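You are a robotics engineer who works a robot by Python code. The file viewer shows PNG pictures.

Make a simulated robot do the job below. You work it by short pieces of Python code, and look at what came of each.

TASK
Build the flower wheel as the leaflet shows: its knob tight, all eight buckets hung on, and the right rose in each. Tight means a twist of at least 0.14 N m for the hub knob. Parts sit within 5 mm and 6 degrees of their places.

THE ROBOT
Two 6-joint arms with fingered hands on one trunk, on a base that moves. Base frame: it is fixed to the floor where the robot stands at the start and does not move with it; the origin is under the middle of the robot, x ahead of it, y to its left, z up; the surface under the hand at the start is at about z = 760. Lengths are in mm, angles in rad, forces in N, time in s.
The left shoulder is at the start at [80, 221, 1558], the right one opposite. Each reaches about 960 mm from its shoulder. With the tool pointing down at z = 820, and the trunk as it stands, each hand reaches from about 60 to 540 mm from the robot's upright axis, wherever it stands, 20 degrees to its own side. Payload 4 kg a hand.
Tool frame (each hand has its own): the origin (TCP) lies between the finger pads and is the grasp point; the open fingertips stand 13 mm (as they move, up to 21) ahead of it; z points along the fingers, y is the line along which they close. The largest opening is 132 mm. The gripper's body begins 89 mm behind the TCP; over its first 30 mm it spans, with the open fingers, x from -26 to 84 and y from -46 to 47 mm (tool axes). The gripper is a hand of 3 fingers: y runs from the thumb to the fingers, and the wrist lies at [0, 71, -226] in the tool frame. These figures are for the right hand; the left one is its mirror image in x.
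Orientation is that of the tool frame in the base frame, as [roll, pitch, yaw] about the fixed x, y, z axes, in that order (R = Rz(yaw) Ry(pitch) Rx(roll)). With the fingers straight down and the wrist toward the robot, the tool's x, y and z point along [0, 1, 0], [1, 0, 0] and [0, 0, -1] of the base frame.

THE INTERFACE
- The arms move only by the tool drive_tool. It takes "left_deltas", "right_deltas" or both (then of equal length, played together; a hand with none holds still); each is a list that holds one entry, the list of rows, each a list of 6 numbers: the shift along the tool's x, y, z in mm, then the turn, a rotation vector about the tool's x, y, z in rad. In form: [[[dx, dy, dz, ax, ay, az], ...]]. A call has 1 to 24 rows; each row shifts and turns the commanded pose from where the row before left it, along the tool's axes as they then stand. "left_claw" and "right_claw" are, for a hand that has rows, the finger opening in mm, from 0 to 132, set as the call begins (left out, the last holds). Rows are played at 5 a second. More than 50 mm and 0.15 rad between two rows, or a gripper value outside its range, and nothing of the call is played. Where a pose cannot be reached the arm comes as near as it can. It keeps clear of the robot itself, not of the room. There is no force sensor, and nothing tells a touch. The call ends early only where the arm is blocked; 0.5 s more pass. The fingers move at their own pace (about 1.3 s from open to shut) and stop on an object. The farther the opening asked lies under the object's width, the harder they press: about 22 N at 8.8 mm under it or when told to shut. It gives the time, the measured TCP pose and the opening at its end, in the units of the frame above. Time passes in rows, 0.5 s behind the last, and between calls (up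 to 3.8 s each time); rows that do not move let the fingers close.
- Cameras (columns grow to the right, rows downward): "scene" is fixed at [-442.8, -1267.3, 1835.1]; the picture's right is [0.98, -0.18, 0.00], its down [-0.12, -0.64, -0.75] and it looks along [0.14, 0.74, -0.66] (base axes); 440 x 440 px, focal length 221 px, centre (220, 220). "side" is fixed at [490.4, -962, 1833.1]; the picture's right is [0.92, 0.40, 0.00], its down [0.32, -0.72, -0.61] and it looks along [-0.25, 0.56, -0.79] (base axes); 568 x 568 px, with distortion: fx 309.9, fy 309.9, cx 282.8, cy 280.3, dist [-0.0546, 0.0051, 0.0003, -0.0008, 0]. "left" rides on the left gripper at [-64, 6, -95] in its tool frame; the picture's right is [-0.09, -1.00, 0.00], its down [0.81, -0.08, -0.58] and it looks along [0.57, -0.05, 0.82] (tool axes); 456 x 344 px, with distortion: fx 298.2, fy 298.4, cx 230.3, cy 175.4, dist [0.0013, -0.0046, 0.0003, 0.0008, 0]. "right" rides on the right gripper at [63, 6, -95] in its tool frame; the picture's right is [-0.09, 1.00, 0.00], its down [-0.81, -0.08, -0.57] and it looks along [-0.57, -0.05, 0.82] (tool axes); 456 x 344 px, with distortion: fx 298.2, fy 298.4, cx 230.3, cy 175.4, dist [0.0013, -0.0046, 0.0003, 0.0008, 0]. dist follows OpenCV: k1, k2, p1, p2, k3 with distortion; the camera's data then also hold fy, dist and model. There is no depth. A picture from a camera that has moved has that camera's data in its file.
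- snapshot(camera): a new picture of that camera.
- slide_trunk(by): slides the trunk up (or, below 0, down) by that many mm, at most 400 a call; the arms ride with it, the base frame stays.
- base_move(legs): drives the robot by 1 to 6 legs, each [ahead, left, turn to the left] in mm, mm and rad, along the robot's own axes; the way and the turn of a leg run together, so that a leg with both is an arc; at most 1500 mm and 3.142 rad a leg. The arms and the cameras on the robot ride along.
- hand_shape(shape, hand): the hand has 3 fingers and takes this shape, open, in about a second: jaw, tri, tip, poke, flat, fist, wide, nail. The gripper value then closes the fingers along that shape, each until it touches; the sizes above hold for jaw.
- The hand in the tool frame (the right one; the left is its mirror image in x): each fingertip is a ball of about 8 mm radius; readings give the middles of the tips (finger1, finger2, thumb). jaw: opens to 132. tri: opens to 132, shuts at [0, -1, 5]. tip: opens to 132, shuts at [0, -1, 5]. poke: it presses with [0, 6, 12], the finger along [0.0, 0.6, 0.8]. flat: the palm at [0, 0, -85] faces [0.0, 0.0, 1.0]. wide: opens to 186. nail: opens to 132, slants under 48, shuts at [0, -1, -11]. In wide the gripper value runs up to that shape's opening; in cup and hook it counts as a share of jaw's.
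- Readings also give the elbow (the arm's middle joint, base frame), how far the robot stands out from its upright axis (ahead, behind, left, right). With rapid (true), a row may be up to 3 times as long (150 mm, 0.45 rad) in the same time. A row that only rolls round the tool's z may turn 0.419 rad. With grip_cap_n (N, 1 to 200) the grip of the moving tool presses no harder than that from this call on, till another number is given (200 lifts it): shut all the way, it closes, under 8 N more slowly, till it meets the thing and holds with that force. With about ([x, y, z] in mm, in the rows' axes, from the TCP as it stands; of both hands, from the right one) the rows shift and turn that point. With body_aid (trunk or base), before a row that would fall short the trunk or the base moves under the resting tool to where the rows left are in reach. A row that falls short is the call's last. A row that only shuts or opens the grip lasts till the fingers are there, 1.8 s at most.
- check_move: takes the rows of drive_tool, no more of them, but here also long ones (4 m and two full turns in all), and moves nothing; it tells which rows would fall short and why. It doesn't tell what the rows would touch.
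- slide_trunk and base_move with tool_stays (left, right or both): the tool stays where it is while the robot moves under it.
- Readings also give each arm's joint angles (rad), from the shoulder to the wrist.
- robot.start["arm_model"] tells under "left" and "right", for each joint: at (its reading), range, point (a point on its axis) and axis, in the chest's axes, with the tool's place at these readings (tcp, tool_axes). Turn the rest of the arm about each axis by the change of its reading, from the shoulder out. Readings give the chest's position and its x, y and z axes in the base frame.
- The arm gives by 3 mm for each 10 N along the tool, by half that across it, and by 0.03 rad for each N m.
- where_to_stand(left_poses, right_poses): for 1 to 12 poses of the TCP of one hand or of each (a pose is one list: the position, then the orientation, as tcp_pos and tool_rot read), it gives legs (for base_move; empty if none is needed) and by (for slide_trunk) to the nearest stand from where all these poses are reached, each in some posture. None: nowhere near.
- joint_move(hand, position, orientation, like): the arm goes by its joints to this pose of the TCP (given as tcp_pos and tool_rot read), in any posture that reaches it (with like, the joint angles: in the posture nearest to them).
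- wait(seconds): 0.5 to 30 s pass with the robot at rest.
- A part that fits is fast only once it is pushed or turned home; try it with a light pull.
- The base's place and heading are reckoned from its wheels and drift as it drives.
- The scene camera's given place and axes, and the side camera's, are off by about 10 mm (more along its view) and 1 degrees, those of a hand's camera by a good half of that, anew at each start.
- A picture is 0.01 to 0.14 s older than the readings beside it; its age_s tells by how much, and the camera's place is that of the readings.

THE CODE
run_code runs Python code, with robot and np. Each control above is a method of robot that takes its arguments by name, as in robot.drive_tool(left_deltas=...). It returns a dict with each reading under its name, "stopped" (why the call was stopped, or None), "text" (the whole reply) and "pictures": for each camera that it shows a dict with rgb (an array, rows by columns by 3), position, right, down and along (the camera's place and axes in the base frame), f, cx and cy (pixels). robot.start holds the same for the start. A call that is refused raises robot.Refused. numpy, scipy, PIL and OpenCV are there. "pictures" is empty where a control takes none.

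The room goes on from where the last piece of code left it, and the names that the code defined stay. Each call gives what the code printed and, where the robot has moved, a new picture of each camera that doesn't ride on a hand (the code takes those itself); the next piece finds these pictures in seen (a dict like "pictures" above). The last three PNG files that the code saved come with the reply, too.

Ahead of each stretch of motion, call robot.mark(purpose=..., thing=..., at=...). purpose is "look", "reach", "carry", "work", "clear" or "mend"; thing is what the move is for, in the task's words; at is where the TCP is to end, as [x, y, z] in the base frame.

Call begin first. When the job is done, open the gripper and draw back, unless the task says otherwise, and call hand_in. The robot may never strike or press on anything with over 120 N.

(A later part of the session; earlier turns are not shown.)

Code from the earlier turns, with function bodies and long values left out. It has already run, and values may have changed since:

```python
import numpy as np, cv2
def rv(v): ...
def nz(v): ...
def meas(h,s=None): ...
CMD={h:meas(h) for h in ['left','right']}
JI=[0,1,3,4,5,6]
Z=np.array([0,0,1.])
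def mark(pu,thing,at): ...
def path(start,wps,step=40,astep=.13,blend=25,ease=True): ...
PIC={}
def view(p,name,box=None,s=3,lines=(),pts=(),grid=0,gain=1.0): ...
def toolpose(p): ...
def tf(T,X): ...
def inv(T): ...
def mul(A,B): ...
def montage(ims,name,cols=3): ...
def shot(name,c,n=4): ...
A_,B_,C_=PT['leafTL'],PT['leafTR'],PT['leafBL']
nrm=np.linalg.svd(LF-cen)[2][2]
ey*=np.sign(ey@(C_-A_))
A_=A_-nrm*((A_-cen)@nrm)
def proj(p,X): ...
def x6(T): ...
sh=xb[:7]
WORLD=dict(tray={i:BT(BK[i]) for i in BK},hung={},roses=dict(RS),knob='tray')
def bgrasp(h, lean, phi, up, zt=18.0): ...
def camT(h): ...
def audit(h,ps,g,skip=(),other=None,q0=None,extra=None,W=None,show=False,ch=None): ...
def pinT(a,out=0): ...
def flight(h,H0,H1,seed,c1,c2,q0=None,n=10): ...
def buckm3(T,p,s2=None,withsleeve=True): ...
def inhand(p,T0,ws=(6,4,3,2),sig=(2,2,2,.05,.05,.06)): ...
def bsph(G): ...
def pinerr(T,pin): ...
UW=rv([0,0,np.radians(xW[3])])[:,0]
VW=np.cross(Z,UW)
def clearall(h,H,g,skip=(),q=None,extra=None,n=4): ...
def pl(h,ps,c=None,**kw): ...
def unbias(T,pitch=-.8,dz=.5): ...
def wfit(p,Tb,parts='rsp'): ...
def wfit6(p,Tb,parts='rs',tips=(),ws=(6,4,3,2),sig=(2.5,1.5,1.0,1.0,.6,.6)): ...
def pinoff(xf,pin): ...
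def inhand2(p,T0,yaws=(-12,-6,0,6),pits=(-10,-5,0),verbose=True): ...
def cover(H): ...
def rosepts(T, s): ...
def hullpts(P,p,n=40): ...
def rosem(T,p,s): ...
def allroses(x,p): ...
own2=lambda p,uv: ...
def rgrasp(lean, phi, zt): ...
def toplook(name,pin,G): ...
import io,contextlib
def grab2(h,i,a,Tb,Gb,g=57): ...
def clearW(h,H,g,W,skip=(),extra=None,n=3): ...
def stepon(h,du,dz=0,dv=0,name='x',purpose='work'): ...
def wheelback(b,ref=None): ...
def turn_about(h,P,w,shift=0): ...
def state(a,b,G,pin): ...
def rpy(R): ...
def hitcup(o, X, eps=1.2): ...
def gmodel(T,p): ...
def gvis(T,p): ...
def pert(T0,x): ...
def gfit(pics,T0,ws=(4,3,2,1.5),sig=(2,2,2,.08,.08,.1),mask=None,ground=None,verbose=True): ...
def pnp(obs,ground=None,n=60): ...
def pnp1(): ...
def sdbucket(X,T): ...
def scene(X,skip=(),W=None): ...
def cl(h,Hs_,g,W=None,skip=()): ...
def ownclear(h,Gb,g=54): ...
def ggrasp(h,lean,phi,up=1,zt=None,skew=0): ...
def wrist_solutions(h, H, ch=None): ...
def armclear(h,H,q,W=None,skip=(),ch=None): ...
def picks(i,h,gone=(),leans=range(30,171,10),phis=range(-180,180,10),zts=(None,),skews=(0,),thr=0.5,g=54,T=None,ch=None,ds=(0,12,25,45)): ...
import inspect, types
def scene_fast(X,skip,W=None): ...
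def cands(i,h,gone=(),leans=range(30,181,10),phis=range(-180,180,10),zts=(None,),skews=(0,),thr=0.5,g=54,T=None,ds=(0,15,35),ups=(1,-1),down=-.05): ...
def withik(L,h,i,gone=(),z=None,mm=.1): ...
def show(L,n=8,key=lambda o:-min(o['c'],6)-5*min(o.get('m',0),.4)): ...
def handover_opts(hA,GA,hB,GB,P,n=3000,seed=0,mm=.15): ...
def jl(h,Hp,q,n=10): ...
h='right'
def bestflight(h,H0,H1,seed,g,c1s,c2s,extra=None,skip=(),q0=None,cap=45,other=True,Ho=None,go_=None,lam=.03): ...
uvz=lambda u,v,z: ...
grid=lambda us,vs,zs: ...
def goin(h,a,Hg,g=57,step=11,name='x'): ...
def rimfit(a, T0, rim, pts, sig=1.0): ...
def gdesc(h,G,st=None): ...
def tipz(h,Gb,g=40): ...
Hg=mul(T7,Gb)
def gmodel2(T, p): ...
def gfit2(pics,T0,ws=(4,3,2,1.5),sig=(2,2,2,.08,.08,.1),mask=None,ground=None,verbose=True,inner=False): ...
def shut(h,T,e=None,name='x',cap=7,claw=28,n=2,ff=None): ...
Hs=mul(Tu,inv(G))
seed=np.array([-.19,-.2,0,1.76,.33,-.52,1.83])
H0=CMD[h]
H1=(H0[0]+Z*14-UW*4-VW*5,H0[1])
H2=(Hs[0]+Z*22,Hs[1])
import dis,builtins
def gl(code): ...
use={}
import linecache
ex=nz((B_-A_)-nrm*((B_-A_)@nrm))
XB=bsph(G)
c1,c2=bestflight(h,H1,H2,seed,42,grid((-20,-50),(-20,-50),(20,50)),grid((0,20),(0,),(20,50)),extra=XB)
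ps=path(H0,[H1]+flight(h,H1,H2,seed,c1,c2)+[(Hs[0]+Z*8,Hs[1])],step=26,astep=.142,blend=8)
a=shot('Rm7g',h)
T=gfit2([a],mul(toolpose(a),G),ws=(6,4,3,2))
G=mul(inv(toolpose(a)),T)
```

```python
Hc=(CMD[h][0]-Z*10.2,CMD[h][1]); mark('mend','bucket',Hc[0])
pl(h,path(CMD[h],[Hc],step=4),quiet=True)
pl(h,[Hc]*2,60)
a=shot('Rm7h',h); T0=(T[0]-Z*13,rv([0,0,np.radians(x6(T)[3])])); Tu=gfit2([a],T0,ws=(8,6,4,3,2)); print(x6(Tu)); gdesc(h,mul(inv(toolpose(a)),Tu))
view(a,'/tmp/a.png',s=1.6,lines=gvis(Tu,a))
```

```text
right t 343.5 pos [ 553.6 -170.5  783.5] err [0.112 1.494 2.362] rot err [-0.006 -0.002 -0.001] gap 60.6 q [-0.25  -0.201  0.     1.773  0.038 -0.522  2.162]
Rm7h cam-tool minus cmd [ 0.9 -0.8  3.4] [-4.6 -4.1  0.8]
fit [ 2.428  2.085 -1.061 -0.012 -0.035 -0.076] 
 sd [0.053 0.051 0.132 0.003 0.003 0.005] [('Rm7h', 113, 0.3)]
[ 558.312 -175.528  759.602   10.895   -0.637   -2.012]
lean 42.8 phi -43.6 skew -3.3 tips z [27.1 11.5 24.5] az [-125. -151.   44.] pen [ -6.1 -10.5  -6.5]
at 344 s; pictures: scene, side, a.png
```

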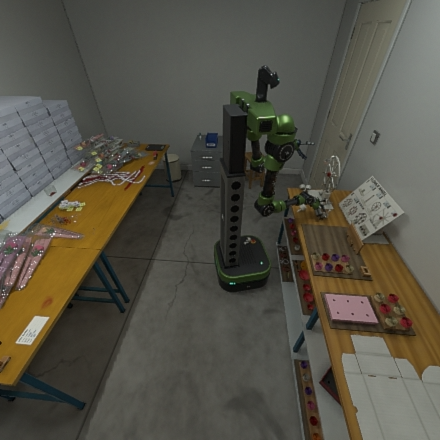

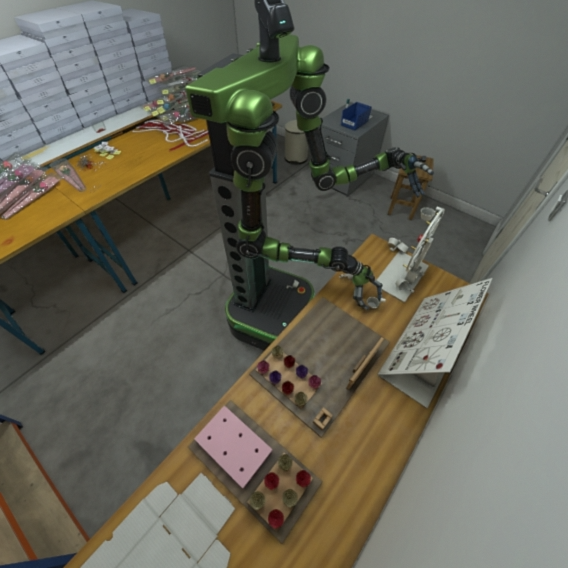

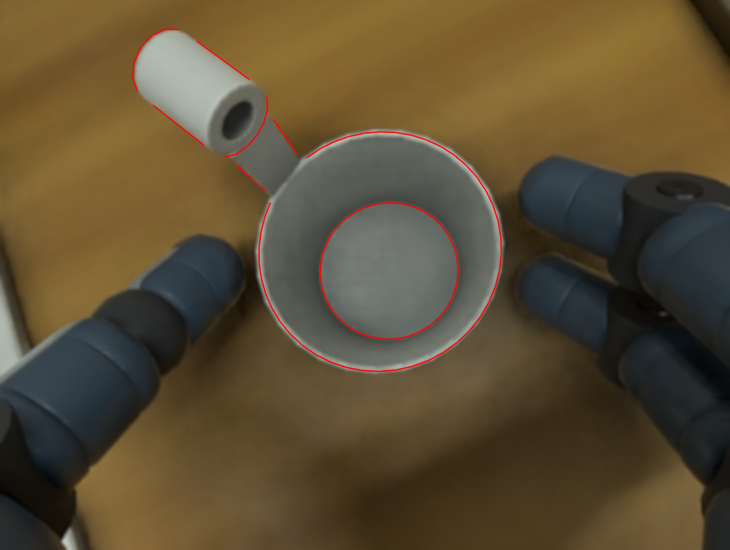

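```python
def swing(h,a,Tu,lean,phi,zt=17.5,n=None):
    Tu=(Tu[0],rv([0,0,np.radians(x6(Tu)[3])])); Gb=bgrasp(h,lean,phi,1,zt); Hg=mul(Tu,Gb)
    Hc=(Hg[0]+(CMD[h][0]-toolpose(a)[0])*.6,Hg[1]); c=np.array([0,0,4.5])
    ps=path((tf(CMD[h],c),CMD[h][1]),[(tf(Hc,c),Hc[1])],astep=.13); ps=[(p_-R_@c,R_) for p_,R_ in ps]+[Hc]
    return ps,Tu,Gb
ps,Tu,Gb=swing(h,a,Tu,35,-2); WORLD['tray'][7]=Tu; Q=audit(h,ps,60)
mark('reach','bucket',ps[-1][0]); pl(h,ps)
a=shot('Rm7i',h); Tf=inhand(a,Tu); print(x6(Tf)); gdesc(h,mul(inv(toolpose(a)),Tf)); e=toolpose(a)[0]-mul(Tf,Gb)[0]; print('off',e,e@CMD[h][1])
view(a,'/tmp/a.png',s=1.6,lines=buckm3(Tf,a))
```

```text
right n 9 ikerr 0.000 margin 0.64 step 0.27 clear -2 table @0 hands 434 elbow 66 q [ 0.12 -0.05  1.69  0.86 -1.37  1.  ]
right t 345.9 pos [ 553.  -175.6  780.7] err [-2.021 -1.511  1.946] rot err [-0.004 -0.002 -0.005] gap 60.0 q [ 0.12  -0.07   0.     1.726  0.848 -1.368  1.018]
Rm7i cam-tool minus cmd [-1.5 -1.3  2.1] [-2.1 -2.3 -4.7]
fit [-1.464  0.689 -0.111  0.004 -0.016  0.006] 
 sd [0.038 0.049 0.116 0.003 0.002 0.005] [('Rm7i', 116, 0.2)]
[ 557.142 -174.691  759.493   11.25     0.252   -0.911]
lean 34.2 phi -3.3 skew 0.4 tips z [24.1 10.7 17.9] az [ -79. -109.   88.] pen [ -7.3 -10.9  -7.6]
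off [-0.53  -1.549  0.206] [-0.507  1.448 -0.607]
at 346 s; pictures: scene, side, a.png
```

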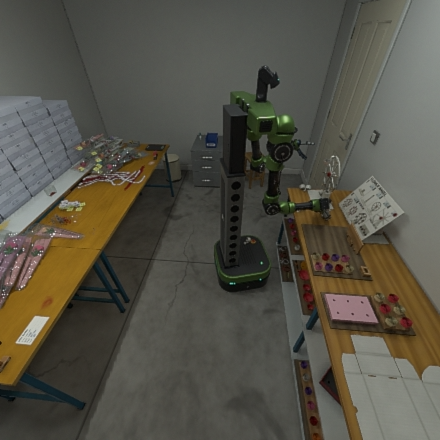

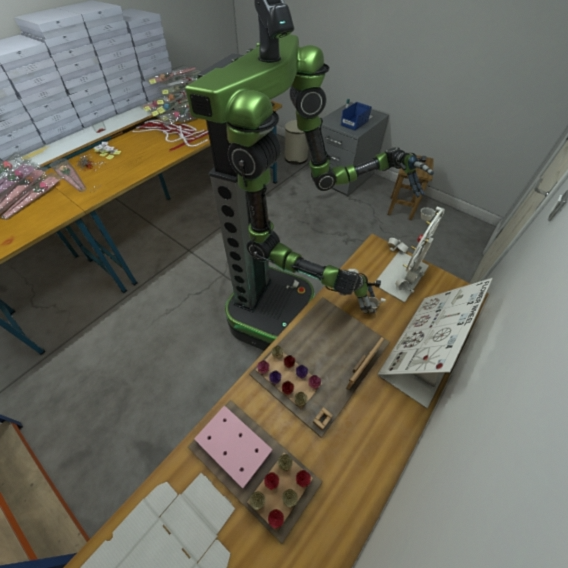

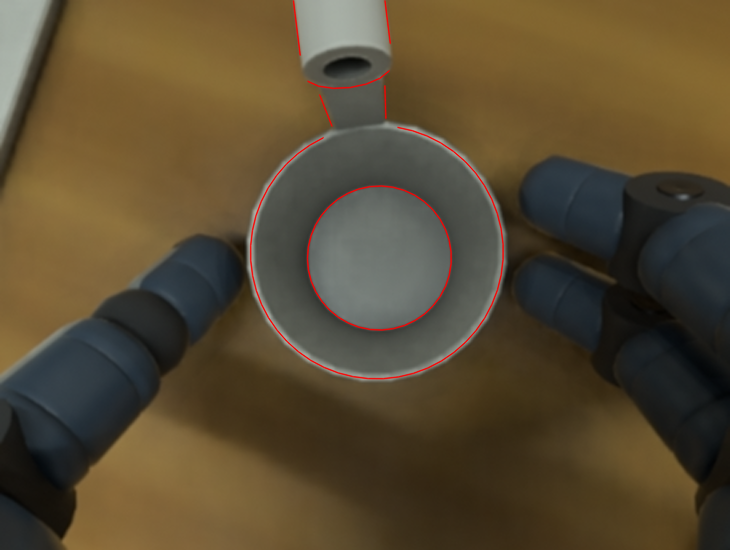

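```python
def campose(h,p,R):
    o,Rw=mul((p,R),camT(h)); d=dict(PIC['Rm7i' if h=='right' else 'Lm7c']); d.update(position=o,right=Rw[:,0],down=Rw[:,1],along=Rw[:,2],cam=h); return d
for hh in ('right','left'):
  for lean in (35,40,44):
    print(hh,lean,[(ph,proj(campose(hh,*bgrasp(hh,lean,ph,1,16.5)),np.array([[42,0,55.5],[48,0,55.5]]))[:,1].round().tolist()) for ph in (-35,-25,-15,0,15,25,35)])
for ph in (-15,-20,-25,-30):
    Gb_=bgrasp(h,43,ph,1,16.3); H=mul(pinT(67.5),Gb_); print(ph,tipz(h,Gb_),[q[JI].round(2) for q in wrist_solutions(h,H) if q[5]<0],clearall(h,H,58,n=3))
```

```text
right 35 [(-35, [10.0, -9.0]), (-25, [-9.0, -31.0]), (-15, [-23.0, -47.0]), (0, [-35.0, -61.0]), (15, [-34.0, -61.0]), (25, [-26.0, -52.0]), (35, [-13.0, -37.0])]
right 40 [(-35, [4.0, -13.0]), (-25, [-13.0, -33.0]), (-15, [-26.0, -48.0]), (0, [-37.0, -60.0]), (15, [-37.0, -60.0]), (25, [-30.0, -53.0]), (35, [-19.0, -40.0])]
right 44 [(-35, [1.0, -15.0]), (-25, [-15.0, -33.0]), (-15, [-27.0, -46.0]), (0, [-37.0, -58.0]), (15, [-37.0, -58.0]), (25, [-31.0, -52.0]), (35, [-21.0, -41.0])]
left 35 [(-35, [37.0, 16.0]), (-25, [25.0, 3.0]), (-15, [18.0, -5.0]), (0, [16.0, -7.0]), (15, [25.0, 4.0]), (25, [37.0, 18.0]), (35, [53.0, 36.0])]
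left 40 [(-35, [30.0, 11.0]), (-25, [19.0, -1.0]), (-15, [13.0, -8.0]), (0, [12.0, -9.0]), (15, [20.0, 1.0]), (25, [31.0, 14.0]), (35, [46.0, 30.0])]
left 44 [(-35, [26.0, 9.0]), (-25, [16.0, -2.0]), (-15, [10.0, -8.0]), (0, [10.0, -9.0]), (15, [18.0, 0.0]), (25, [28.0, 12.0]), (35, [42.0, 27.0])]
-15 [24.5  8.1 16.3] [array([-0.58,  0.37,  2.02, -0.19, -1.43,  2.33])] [('h112.5', 14.0, [0.0, -48.0, -26.0]), ('wheel', 28.5, [0.0, -37.0, 4.0]), ('knob', 58.9, [0.0, -37.0, 4.0])]
-20 [24.5  8.1 16.3] [array([-0.61,  0.39,  1.99, -0.28, -1.43,  2.41])] [('h112.5', 12.9, [0.0, -48.0, -26.0]), ('wheel', 25.2, [0.0, -37.0, 4.0]), ('knob', 58.2, [0.0, -37.0, 4.0])]
-25 [24.5  8.1 16.3] [array([-0.63,  0.41,  1.95, -0.37, -1.44,  2.49])] [('h112.5', 12.5, [0.0, -48.0, -26.0]), ('wheel', 21.9, [0.0, -37.0, 4.0]), ('knob', 57.8, [0.0, -37.0, 4.0])]
-30 [24.5  8.1 16.3] [array([-0.65,  0.44,  1.9 , -0.45, -1.46,  2.57])] [('h112.5', 12.5, [0.0, -50.0, -35.0]), ('wheel', 18.7, [0.0, -37.0, 4.0]), ('knob', 57.5, [0.0, -37.0, 4.0])]
at 346 s; pictures: none, as the robot has not moved
```

```python
pl(h,[CMD[h]]*5,28,grip_cap_n=18)
a=shot('Rm7j',h); T=inhand(a,Tf); G=mul(inv(toolpose(a)),T); gdesc(h,G); print(x6(T)); WORLD['tray'].pop(7)
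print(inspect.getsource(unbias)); 
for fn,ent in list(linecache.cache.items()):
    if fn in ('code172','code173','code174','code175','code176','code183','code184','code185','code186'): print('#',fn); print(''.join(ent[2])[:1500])
```

```text
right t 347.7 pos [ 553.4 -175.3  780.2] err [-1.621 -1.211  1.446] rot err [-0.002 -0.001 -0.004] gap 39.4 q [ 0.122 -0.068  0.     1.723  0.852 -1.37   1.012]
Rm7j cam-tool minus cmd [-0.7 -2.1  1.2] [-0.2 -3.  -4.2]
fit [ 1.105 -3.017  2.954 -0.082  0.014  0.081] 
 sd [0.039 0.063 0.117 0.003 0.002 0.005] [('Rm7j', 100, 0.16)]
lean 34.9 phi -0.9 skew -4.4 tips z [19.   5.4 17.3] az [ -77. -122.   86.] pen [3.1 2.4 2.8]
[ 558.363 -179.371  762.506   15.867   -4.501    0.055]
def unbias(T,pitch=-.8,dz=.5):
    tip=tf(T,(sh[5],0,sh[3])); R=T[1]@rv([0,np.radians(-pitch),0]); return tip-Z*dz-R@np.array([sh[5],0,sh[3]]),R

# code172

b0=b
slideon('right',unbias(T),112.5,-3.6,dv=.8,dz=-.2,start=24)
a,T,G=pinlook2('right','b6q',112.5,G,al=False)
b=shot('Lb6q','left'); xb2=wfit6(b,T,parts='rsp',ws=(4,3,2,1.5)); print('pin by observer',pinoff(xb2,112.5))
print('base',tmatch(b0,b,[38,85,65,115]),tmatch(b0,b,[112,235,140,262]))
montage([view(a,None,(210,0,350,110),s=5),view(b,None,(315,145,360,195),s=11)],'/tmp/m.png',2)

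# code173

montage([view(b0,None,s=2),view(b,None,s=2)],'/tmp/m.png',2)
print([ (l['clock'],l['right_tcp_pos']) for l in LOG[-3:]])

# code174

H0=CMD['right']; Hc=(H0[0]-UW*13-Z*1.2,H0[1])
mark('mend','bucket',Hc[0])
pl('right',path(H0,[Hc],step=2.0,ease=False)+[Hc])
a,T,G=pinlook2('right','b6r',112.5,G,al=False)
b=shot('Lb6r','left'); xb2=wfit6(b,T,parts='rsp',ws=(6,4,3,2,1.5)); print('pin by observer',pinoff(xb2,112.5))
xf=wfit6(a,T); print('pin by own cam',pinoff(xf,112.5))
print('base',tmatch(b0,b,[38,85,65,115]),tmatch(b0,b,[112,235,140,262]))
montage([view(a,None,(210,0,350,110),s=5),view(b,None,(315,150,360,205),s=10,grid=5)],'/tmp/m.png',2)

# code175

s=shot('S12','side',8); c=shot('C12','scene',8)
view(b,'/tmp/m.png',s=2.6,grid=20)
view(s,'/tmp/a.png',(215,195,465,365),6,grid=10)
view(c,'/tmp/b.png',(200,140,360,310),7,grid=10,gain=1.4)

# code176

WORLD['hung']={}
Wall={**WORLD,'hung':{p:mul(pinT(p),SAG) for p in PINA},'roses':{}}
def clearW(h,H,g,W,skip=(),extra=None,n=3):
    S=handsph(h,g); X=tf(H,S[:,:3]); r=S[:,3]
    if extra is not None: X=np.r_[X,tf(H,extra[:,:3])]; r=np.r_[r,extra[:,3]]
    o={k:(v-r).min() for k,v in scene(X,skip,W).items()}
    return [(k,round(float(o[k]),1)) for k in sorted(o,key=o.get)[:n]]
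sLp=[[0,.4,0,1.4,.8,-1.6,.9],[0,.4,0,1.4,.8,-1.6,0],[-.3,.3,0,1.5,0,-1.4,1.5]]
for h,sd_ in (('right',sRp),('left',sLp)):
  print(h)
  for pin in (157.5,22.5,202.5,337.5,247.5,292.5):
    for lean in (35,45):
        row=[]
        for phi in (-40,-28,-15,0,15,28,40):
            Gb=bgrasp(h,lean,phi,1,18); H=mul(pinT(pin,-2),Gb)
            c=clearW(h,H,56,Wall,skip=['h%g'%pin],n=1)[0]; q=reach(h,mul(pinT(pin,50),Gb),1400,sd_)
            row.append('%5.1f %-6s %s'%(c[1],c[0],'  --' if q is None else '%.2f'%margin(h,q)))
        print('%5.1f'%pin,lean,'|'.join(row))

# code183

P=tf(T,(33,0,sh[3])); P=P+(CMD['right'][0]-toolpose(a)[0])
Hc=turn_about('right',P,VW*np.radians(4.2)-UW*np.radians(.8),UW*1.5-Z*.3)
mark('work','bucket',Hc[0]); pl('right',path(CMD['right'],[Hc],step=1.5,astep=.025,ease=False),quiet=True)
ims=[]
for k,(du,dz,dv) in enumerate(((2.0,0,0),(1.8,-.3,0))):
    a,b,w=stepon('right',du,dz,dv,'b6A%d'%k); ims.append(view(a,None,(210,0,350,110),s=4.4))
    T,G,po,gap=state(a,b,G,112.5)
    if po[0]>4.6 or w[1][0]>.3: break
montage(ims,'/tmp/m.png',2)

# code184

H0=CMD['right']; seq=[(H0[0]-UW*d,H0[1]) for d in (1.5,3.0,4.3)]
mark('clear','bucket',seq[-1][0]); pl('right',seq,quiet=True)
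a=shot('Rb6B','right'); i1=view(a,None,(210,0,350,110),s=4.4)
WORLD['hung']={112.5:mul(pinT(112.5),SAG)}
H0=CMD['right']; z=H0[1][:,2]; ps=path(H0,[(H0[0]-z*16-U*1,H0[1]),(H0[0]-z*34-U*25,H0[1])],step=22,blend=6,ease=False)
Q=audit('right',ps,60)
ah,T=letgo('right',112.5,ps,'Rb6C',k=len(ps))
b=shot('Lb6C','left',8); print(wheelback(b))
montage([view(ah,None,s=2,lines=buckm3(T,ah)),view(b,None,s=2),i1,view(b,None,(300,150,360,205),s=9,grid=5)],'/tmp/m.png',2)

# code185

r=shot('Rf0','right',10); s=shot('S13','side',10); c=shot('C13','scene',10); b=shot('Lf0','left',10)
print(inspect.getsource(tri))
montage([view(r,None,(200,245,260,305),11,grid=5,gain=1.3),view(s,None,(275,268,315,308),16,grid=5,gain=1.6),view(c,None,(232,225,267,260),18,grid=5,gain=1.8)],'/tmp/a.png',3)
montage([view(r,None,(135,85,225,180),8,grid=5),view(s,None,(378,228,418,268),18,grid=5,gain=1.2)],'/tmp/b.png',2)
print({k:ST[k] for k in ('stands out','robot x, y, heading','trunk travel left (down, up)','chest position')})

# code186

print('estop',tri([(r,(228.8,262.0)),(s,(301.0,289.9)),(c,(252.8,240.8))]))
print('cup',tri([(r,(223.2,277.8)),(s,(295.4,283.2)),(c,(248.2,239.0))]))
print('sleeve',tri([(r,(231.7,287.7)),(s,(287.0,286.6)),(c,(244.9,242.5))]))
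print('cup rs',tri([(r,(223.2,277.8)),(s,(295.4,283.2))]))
at 348 s; pictures: scene, side
```

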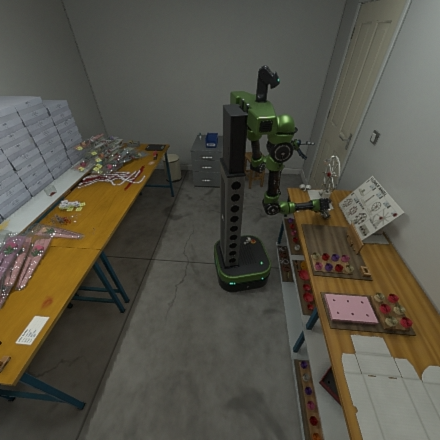

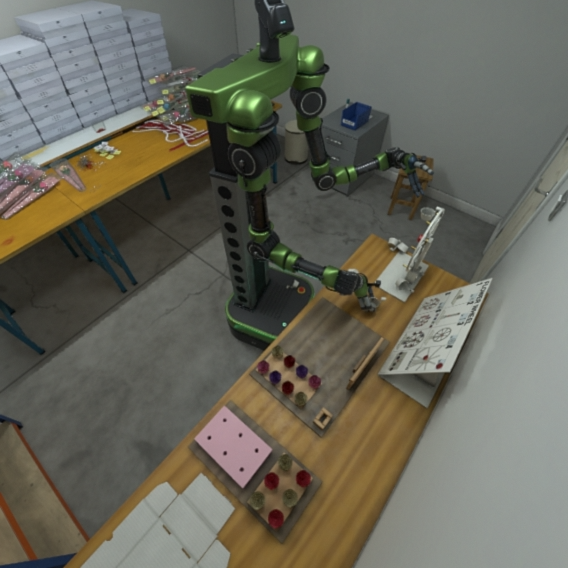

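```python
def pinG(pin,out=0,pitch=0,dz=0,dv=0,yaw=0):
    # bucket pose with the sleeve's middle on the pin's line, pitched about it
    T=pinT(pin,out); c=np.array([36.,0,sh[3]]); R=T[1]@rv([0,np.radians(pitch),np.radians(yaw)]); return tf(T,c)+Z*dz+VW*dv-R@c,R
def carry3(h,G,pin,seed,out=25,lift=30,c1s=None,c2s=None,pitch=.7,dz=-1.5,H0=None):
    p0,R0=CMD[h]; Hs=mul(pinG(pin,out,pitch,dz),inv(G)); H1=(Hs[0]-UW*11,Hs[1]); H2=(Hs[0]-UW*32+Z*1,Hs[1]); pre_=[] if lift==0 else [(p0+Z*lift*.4,R0),(p0+Z*lift,R0)]; H0=(p0+Z*lift,R0)
    c1,c2=bestflight(h,H0,H2,seed,42,c1s or grid((0,-40),(0,),(60,)),c2s or grid((-40,-80),(0,),(0,-30)),extra=bsph(G))
    ps=path(CMD[h],pre_+flight(h,H0,H2,seed,c1,c2)+[H1],step=36,astep=.142,blend=14)+[(Hs[0]-UW*d,Hs[1]) for d in (7,4,1.7,0)]
    audit(h,ps,42,extra=bsph(G)); return ps,Hs
ps,Hs=carry3(h,G,67.5,np.array([-.45,.4,0,2.06,.19,-1.58,2.16]))
Q=audit(h,ps,42,extra=bsph(G),show=True)
```

```text
[(array([-40.,   0.,  60.]), array([-40.,   0.,   0.]), np.float64(46.0), 340, np.float64(0.28)), (array([-40.,   0.,  60.]), array([-80.,   0., -30.]), np.float64(52.6), 353, np.float64(0.27))]
right n 17 ikerr 0.000 margin 0.28 step 0.15 clear 6 wheel @16 hands 204 elbow 86 q [-0.51  0.34  2.12  0.09 -1.51  2.32]
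0 [ 555. -174.  800.] [ 0.12 -0.05  1.76  0.85 -1.41  1.05] 21 table 464 96
1 [ 545. -166.  831.] [ 0.07 -0.07  1.89  0.76 -1.44  1.2 ] 52 table 447 89
2 [ 536. -149.  860.] [-0.01 -0.09  2.    0.68 -1.45  1.33] 75 wheel 423 86
3 [ 531. -129.  888.] [-0.09 -0.09  2.08  0.61 -1.46  1.44] 54 wheel 395 86
4 [ 527. -108.  916.] [-0.17 -0.08  2.15  0.55 -1.47  1.55] 46 wheel 369 87
5 [525. -86. 943.] [-0.24 -0.05  2.21  0.49 -1.48  1.64] 57 wheel 344 91
6 [524. -64. 971.] [-0.32 -0.02  2.25  0.42 -1.49  1.74] 56 wheel 321 95
7 [525. -42. 998.] [-0.39  0.03  2.27  0.36 -1.5   1.85] 58 wheel 292 101
8 [ 527.  -19. 1024.] [-0.46  0.09  2.28  0.29 -1.51  1.96] 74 wheel 262 107
9 [ 533.    2. 1051.] [-0.52  0.17  2.27  0.2  -1.52  2.1 ] 58 wheel 232 115
10 [ 543.   15. 1068.] [-0.56  0.25  2.23  0.1  -1.53  2.25] 47 wheel 210 125
11 [ 558.   15. 1072.] [-0.55  0.31  2.17  0.05 -1.54  2.34] 30 wheel 204 136
12 [ 571.   12. 1071.] [-0.53  0.32  2.14  0.07 -1.52  2.33] 17 wheel 204 143
13 [ 575.   10. 1071.] [-0.52  0.33  2.13  0.08 -1.52  2.33] 13 wheel 204 145
14 [ 578.   10. 1071.] [-0.52  0.33  2.13  0.08 -1.52  2.32] 10 wheel 204 146
15 [ 580.    9. 1071.] [-0.51  0.34  2.12  0.08 -1.52  2.32] 7 wheel 205 148
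16 [ 582.    9. 1071.] [-0.51  0.34  2.12  0.09 -1.51  2.32] 6 wheel 205 149
right n 17 ikerr 0.000 margin 0.28 step 0.15 clear 6 wheel @16 hands 204 elbow 86 q [-0.51  0.34  2.12  0.09 -1.51  2.32]
at 348 s; pictures: none, as the robot has not moved
```

```python
BREF=shot('Lm7ref','left',8)
mark('carry','bucket',Hs[0]); pl(h,ps)
a,b,T,G,xf,xb=toplook('m7p',67.5,G); gdesc(h,G)
view(b,'/tmp/b.png',s=2.2)
```

```text
Lm7ref cam-tool minus cmd [-2.3 -1.6  1.8] [ 0.3 -3.9  1.3]
right t 352.1 pos [ 581.1   10.6 1073. ] err [-0.77   2.031  1.595] rot err [ 0.001 -0.001 -0.001] gap 38.4 q [-0.522  0.339  0.     2.133  0.073 -1.522  2.328]
Rm7p cam-tool minus cmd [-0.3  0.3  1. ] [ 1.1 -2.6 -1.4]
fit [ 0.593  0.323 -0.41  -0.009 -0.013  0.001] 
 sd [0.049 0.064 0.125 0.004 0.003 0.006] [('Rm7p', 97, 0.21)]
raw (array([-25.44,   0.91,  -0.38]), array([-0.4, -0.2, -0.1]))
by readings (array([-26.29,   2.45,   0.09]), array([-0.4, -0.1, -0. ]))
aligned (array([-25.44,   0.91,  -0.38]), array([-0.4, -0.2, -0.1]))
fit [ 0.132  0.211 -0.174 -0.076 -0.108 -0.355] 
 sd [0.177 0.178 0.442 0.08  0.168 0.088] [('Rm7p', 96, 0.12)]
pin by own cam [-0.68  0.46 -0.16]
Lm7p cam-tool minus cmd [-2.1 -1.   1.6] [-0.1 -3.8  1.3]
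fit [-0.255  0.062  0.067 -0.146  0.101 -0.074] 
 sd [0.175 0.297 0.122 0.074 0.061 0.069] [('Lm7p', 305, 0.18)]
pin by observer [-0.54 -0.12 -0.04]
both (array([-25.21,   0.98,  -0.8 ]), array([-0.3,  0.1,  0.1]))
lean 34.1 phi -0.2 skew -4.8 tips z [19.1  5.4 16.4] az [ -79. -122.   86.] pen [2.8 2.4 2. ]
at 352 s; pictures: scene, side, m.png, b.png
```

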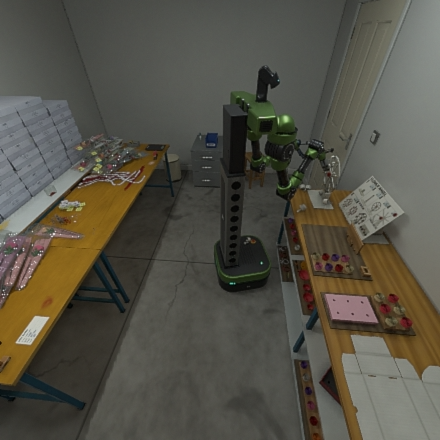

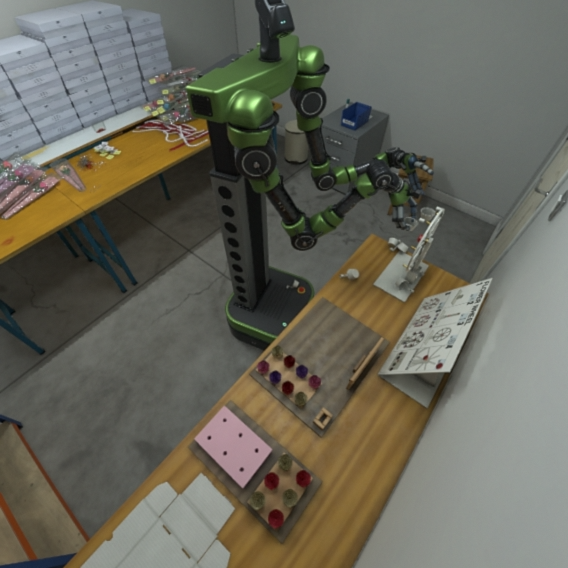

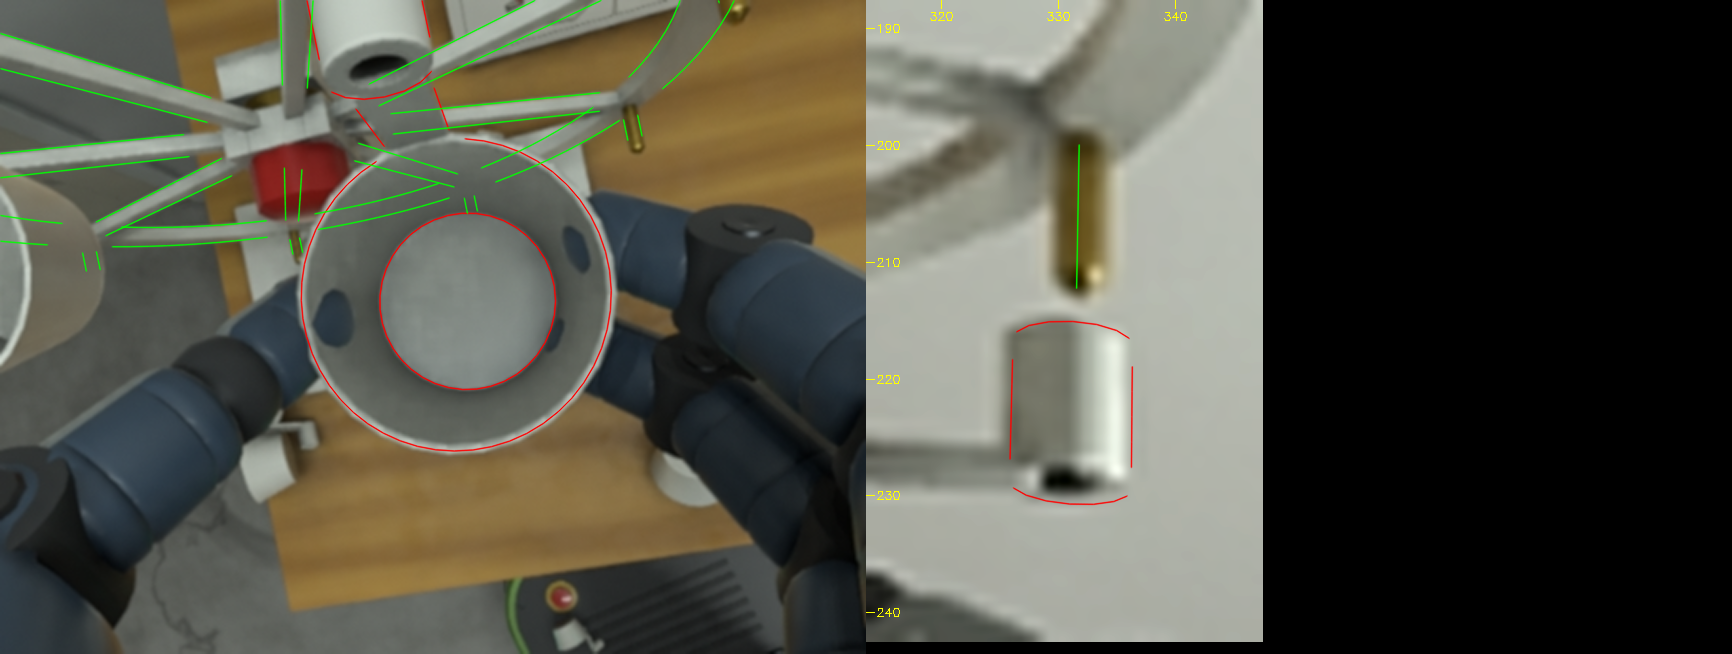

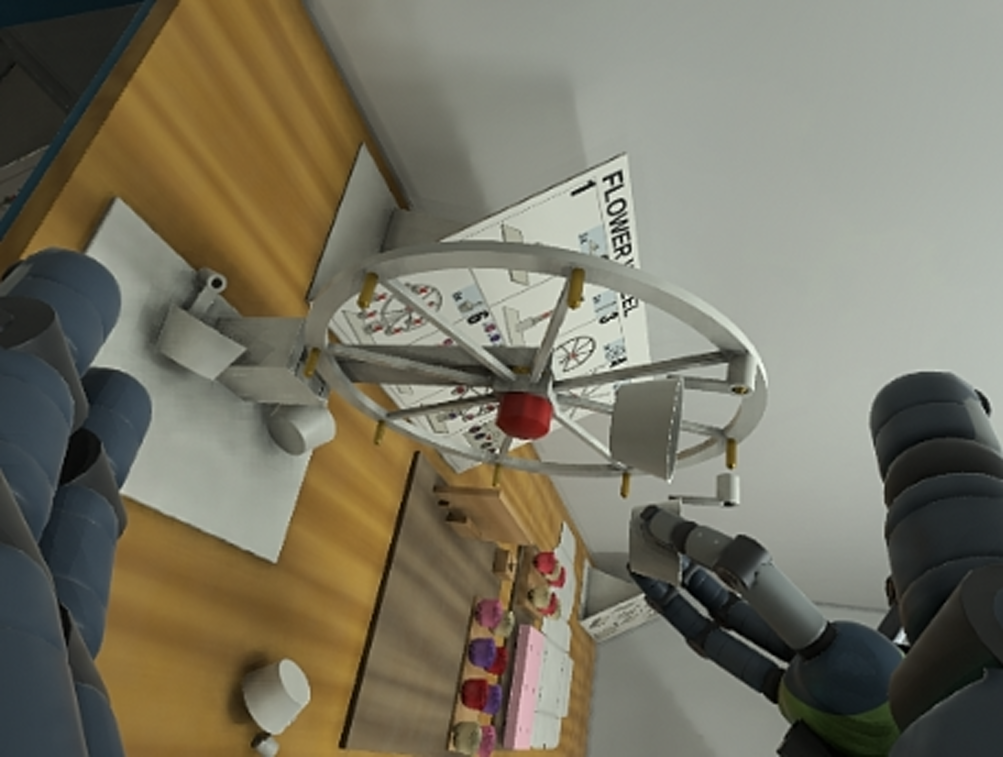

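```python
def sleevecol(b):
    pass
Pp=tf(T,(36,0,sh[3]))+(CMD[h][0]-toolpose(a)[0])
Hc=turn_about(h,Pp,VW*np.radians(.8),UW*8.0-VW*.5+Z*.0)
mark('work','bucket',Hc[0]); pl(h,path(CMD[h],[Hc],step=2.5,ease=False),quiet=True)
a=shot('Rm7q','right'); b=shot('Lm7q','left'); print(wheelback(b)); T,G,po,gap=state(a,b,G,67.5)
ims=[view(b,None,(318,192,345,235),s=11,grid=5)]
for k in range(2):
    if po[0]>1.2: break
    a,b,w=stepon(h,3.8,0,0,'m7r%d'%k); T,G,po,gap=state(a,b,G,67.5); ims.append(view(b,None,(318,192,345,235),s=11,grid=5))
montage(ims,'/tmp/m.png',3)
```

```text
Rm7q cam-tool minus cmd [ 0.2 -0.4 -0.1] [-2.7 -4.1 -2.5]
Lm7q cam-tool minus cmd [-2.1 -1.1  1.6] [-0.1 -3.8  1.4]
(array([0.22, 0.02, 0.99]), array([ 0.1 , -0.03,  0.98]))
sleeve (array([-16.91,  -0.21,  -1.33]), array([-0.8,  0.4, -0.6])) pin [ 0.23 -0.51 -0.06] gap 17.1
Rm7r0 cam-tool minus cmd [ 1.3 -0.5  1.3] [-1.5 -6.8 -1.2]
Lm7r0 cam-tool minus cmd [-2.1 -1.   1.6] [-0.1 -3.7  1.3]
m7r0 (array([ 0.67, -0.19,  0.96]), array([ 0.12, -0.02,  0.98]))
sleeve (array([-12.37,  -0.06,   0.51]), array([-0.8, -0.2, -0.6])) pin [ 2.82 -0.89  0.17] gap 15.2
at 354 s; pictures: scene, side, m.png
```

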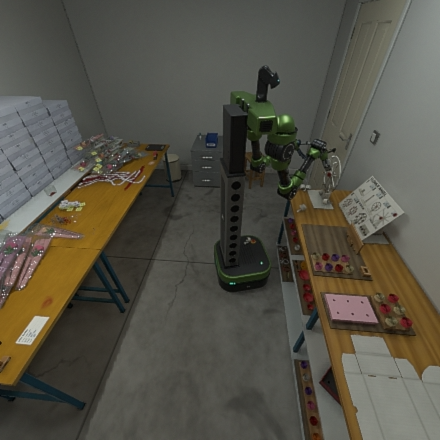

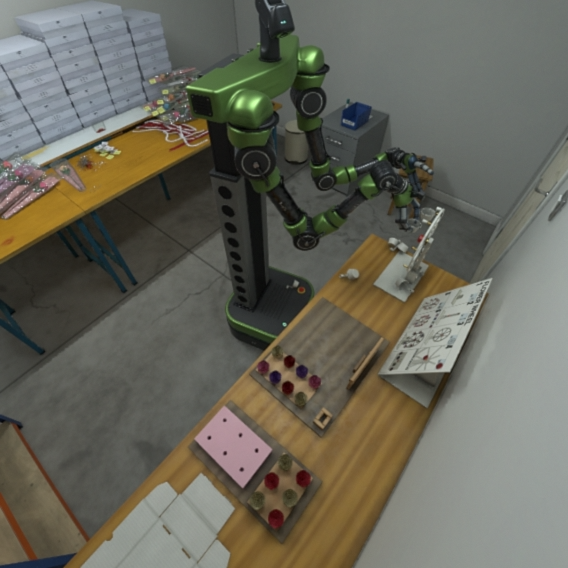

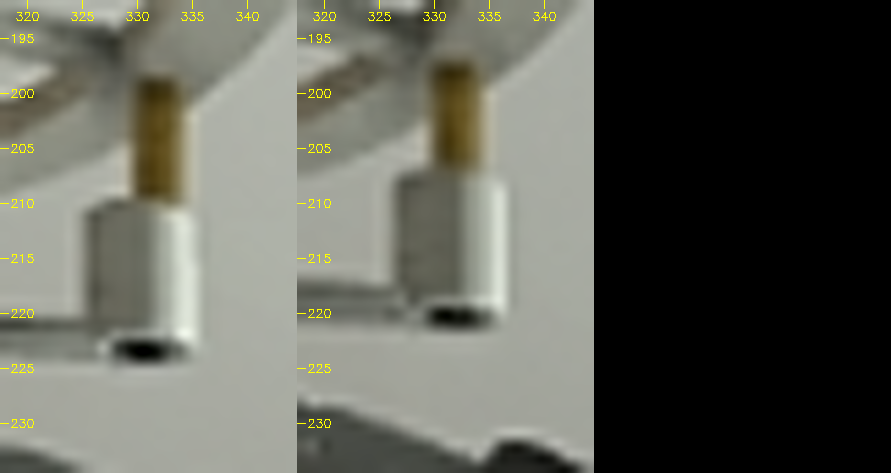

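```python
def both(a,b,G,pin):
    T,G,po,gap=state(a,b,G,pin)
    with contextlib.redirect_stdout(io.StringIO()): xf=wfit6(a,T)
    pw=pinoff(xf,pin); print('   pin by own cam',pw,'rel',(pinerr(T,pin)[0]-pw).round(1)); return T,G,po,gap
T,G,po,gap=both(a,b,G,67.5)
a,b,w=stepon(h,2.5,-.3,-.4,'m7r1'); T,G,po,gap=both(a,b,G,67.5); ims=[view(b,None,(318,188,345,231),s=11,grid=5)]
montage(ims,'/tmp/m.png',1)
```

```text
sleeve (array([-12.37,  -0.06,   0.51]), array([-0.8, -0.2, -0.6])) pin [ 2.82 -0.89  0.17] gap 15.2
   pin by own cam [3.56 0.8  0.13] rel [-15.9  -0.9   0.4]
Rm7r1 cam-tool minus cmd [ 0.5 -0.3  1.5] [-1.7  3.5 -0.7]
Lm7r1 cam-tool minus cmd [-2.1 -1.   1.6] [-0.1 -3.8  1.3]
m7r1 (array([0.38, 0.  , 0.97]), array([ 0.08, -0.02,  0.98]))
sleeve (array([-10.6 ,  -0.36,   0.2 ]), array([-1. , -0. , -0.6])) pin [ 0.89 -1.02 -0.11] gap 11.5
   pin by own cam [ 1.47  0.38 -0.8 ] rel [-12.1  -0.7   1. ]
at 355 s; pictures: scene, side, m.png
```

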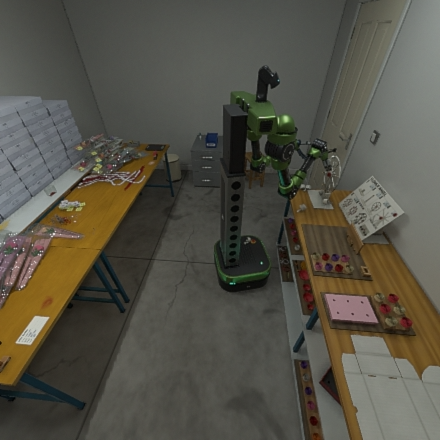

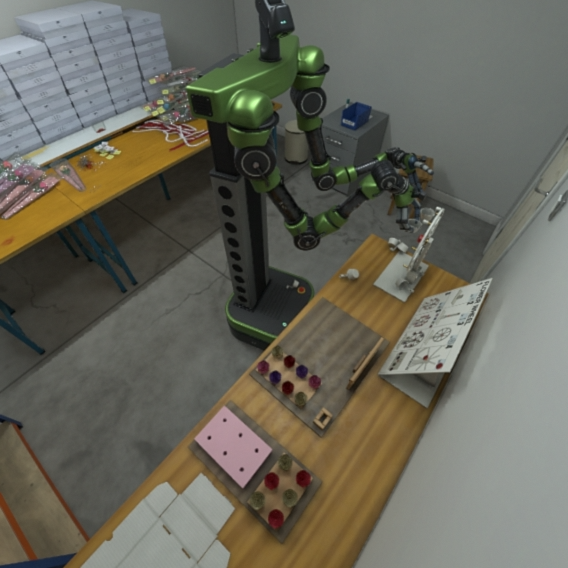

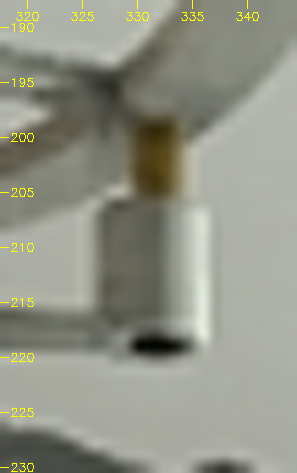

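```python
ims=[]
for k in range(4):
    du=min(3.8,gap+.3)
    a,b,w=stepon(h,du,-.15,.1,'m7s%d'%k); T,G,po,gap=both(a,b,G,67.5); ims.append(view(b,None,(318,186,345,229),s=9,grid=5))
    if po[0]>3.6 or gap<1.2: break
ims.append(view(a,None,(160,0,300,110),s=3.5))
montage(ims,'/tmp/m.png',len(ims))
```

```text
Rm7s0 cam-tool minus cmd [-2.1 -0.1  1.5] [-0.5  3.8  0.2]
Lm7s0 cam-tool minus cmd [-2.2 -1.1  1.6] [-0.1 -3.8  1.3]
m7s0 (array([ 0.58, -0.21,  0.94]), array([ 0.09, -0.03,  0.98]))
sleeve (array([-9.84, -0.79,  0.65]), array([-0.8, -0.9, -0.4])) pin [ 2.08 -1.77 -0.34] gap 11.9
   pin by own cam [ 1.13 -0.08 -0.25] rel [-11.   -0.7   0.9]
Rm7s1 cam-tool minus cmd [-1.1  0.3  3.3] [-2.5  3.8 -1.2]
Lm7s1 cam-tool minus cmd [-2.1 -1.   1.5] [-0.1 -3.7  1.3]
m7s1 (array([ 0.48, -0.04,  0.96]), array([ 0.09, -0.  ,  0.99]))
sleeve (array([-4.77,  0.04,  1.85]), array([-0.7, -0.2, -0.1])) pin [ 1.6  -1.16 -0.13] gap 6.4
   pin by own cam [1.75 0.95 1.09] rel [-6.5 -0.9  0.8]
Rm7s2 cam-tool minus cmd [1.1 0.2 3. ] [-2.6  4.9 -1.8]
Lm7s2 cam-tool minus cmd [-2.1 -1.   1.5] [-0.2 -3.8  1.3]
m7s2 (array([ 0.47, -0.06,  0.96]), array([0.07, 0.  , 0.99]))
sleeve (array([1.32, 0.66, 1.47]), array([-0.9, -0.2, -0.4])) pin [ 1.63 -0.88 -0.  ] gap 0.3
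   pin by own cam [2.81 1.54 0.81] rel [-1.5 -0.9  0.7]
at 358 s; pictures: scene, side, m.png
```

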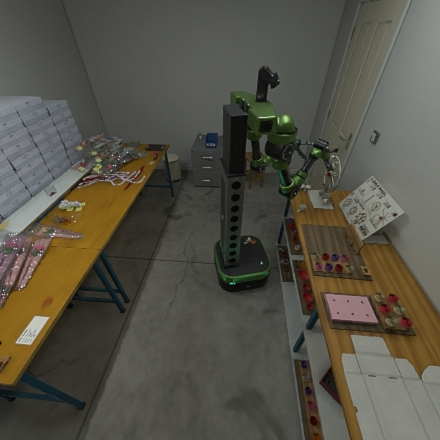

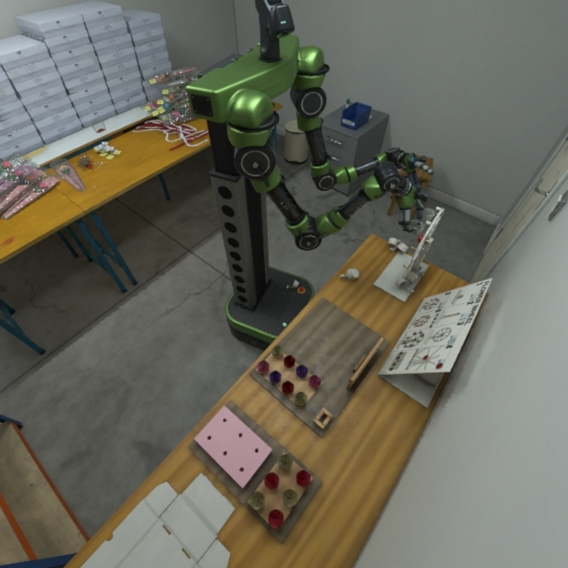

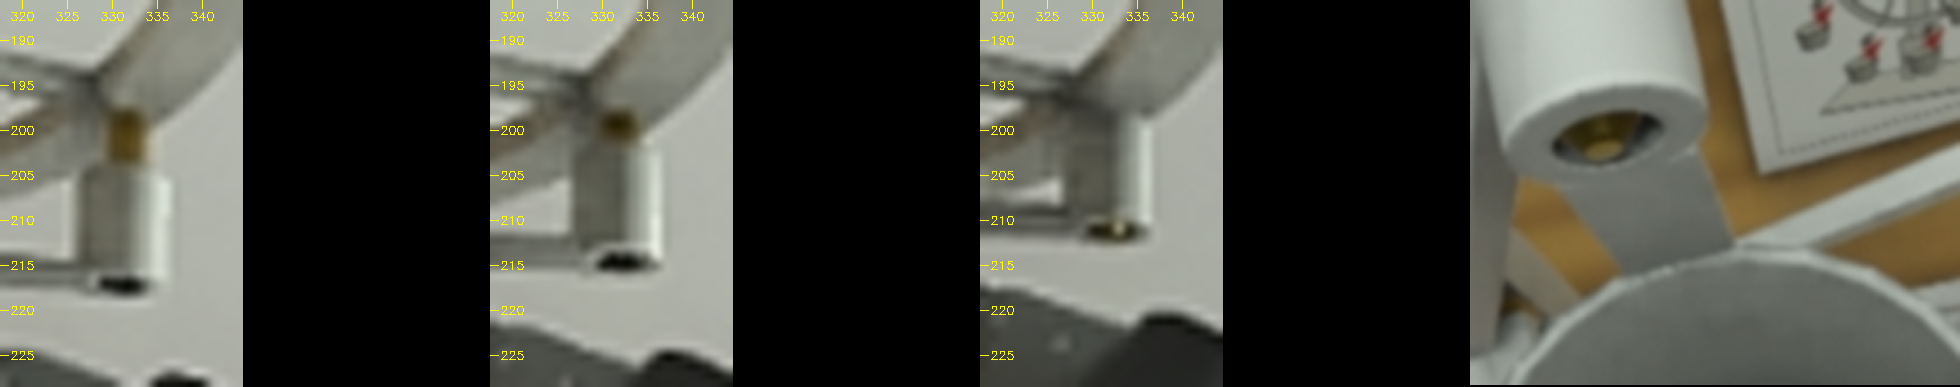

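```python
i0=view(a,None,(150,0,290,110),s=4)
a,b,w=stepon(h,2.0,-.5,0,'m7t'); T,G,po,gap=both(a,b,G,67.5)
montage([i0,view(a,None,(150,0,290,110),s=4),view(PIC['Rb6B'],None,(210,0,350,110),s=4),view(b,None,(318,166,345,215),s=9,grid=5)],'/tmp/m.png',4)
```

```text
Rm7t cam-tool minus cmd [ 0.4 -1.6  3. ] [-4.   3.4 -0.7]
Lm7t cam-tool minus cmd [-2.2 -1.   1.6] [-0.1 -3.8  1.4]
m7t (array([ 0.42, -0.25,  0.95]), array([ 0.05, -0.01,  0.99]))
sleeve (array([ 2.47, -1.02,  1.63]), array([-1.1, -1. , -0.4])) pin [ 1.85 -1.28 -0.16] gap -0.6
   pin by own cam [ 2.85 -0.05  1.02] rel [-0.4 -1.   0.6]
at 358 s; pictures: scene, side
```

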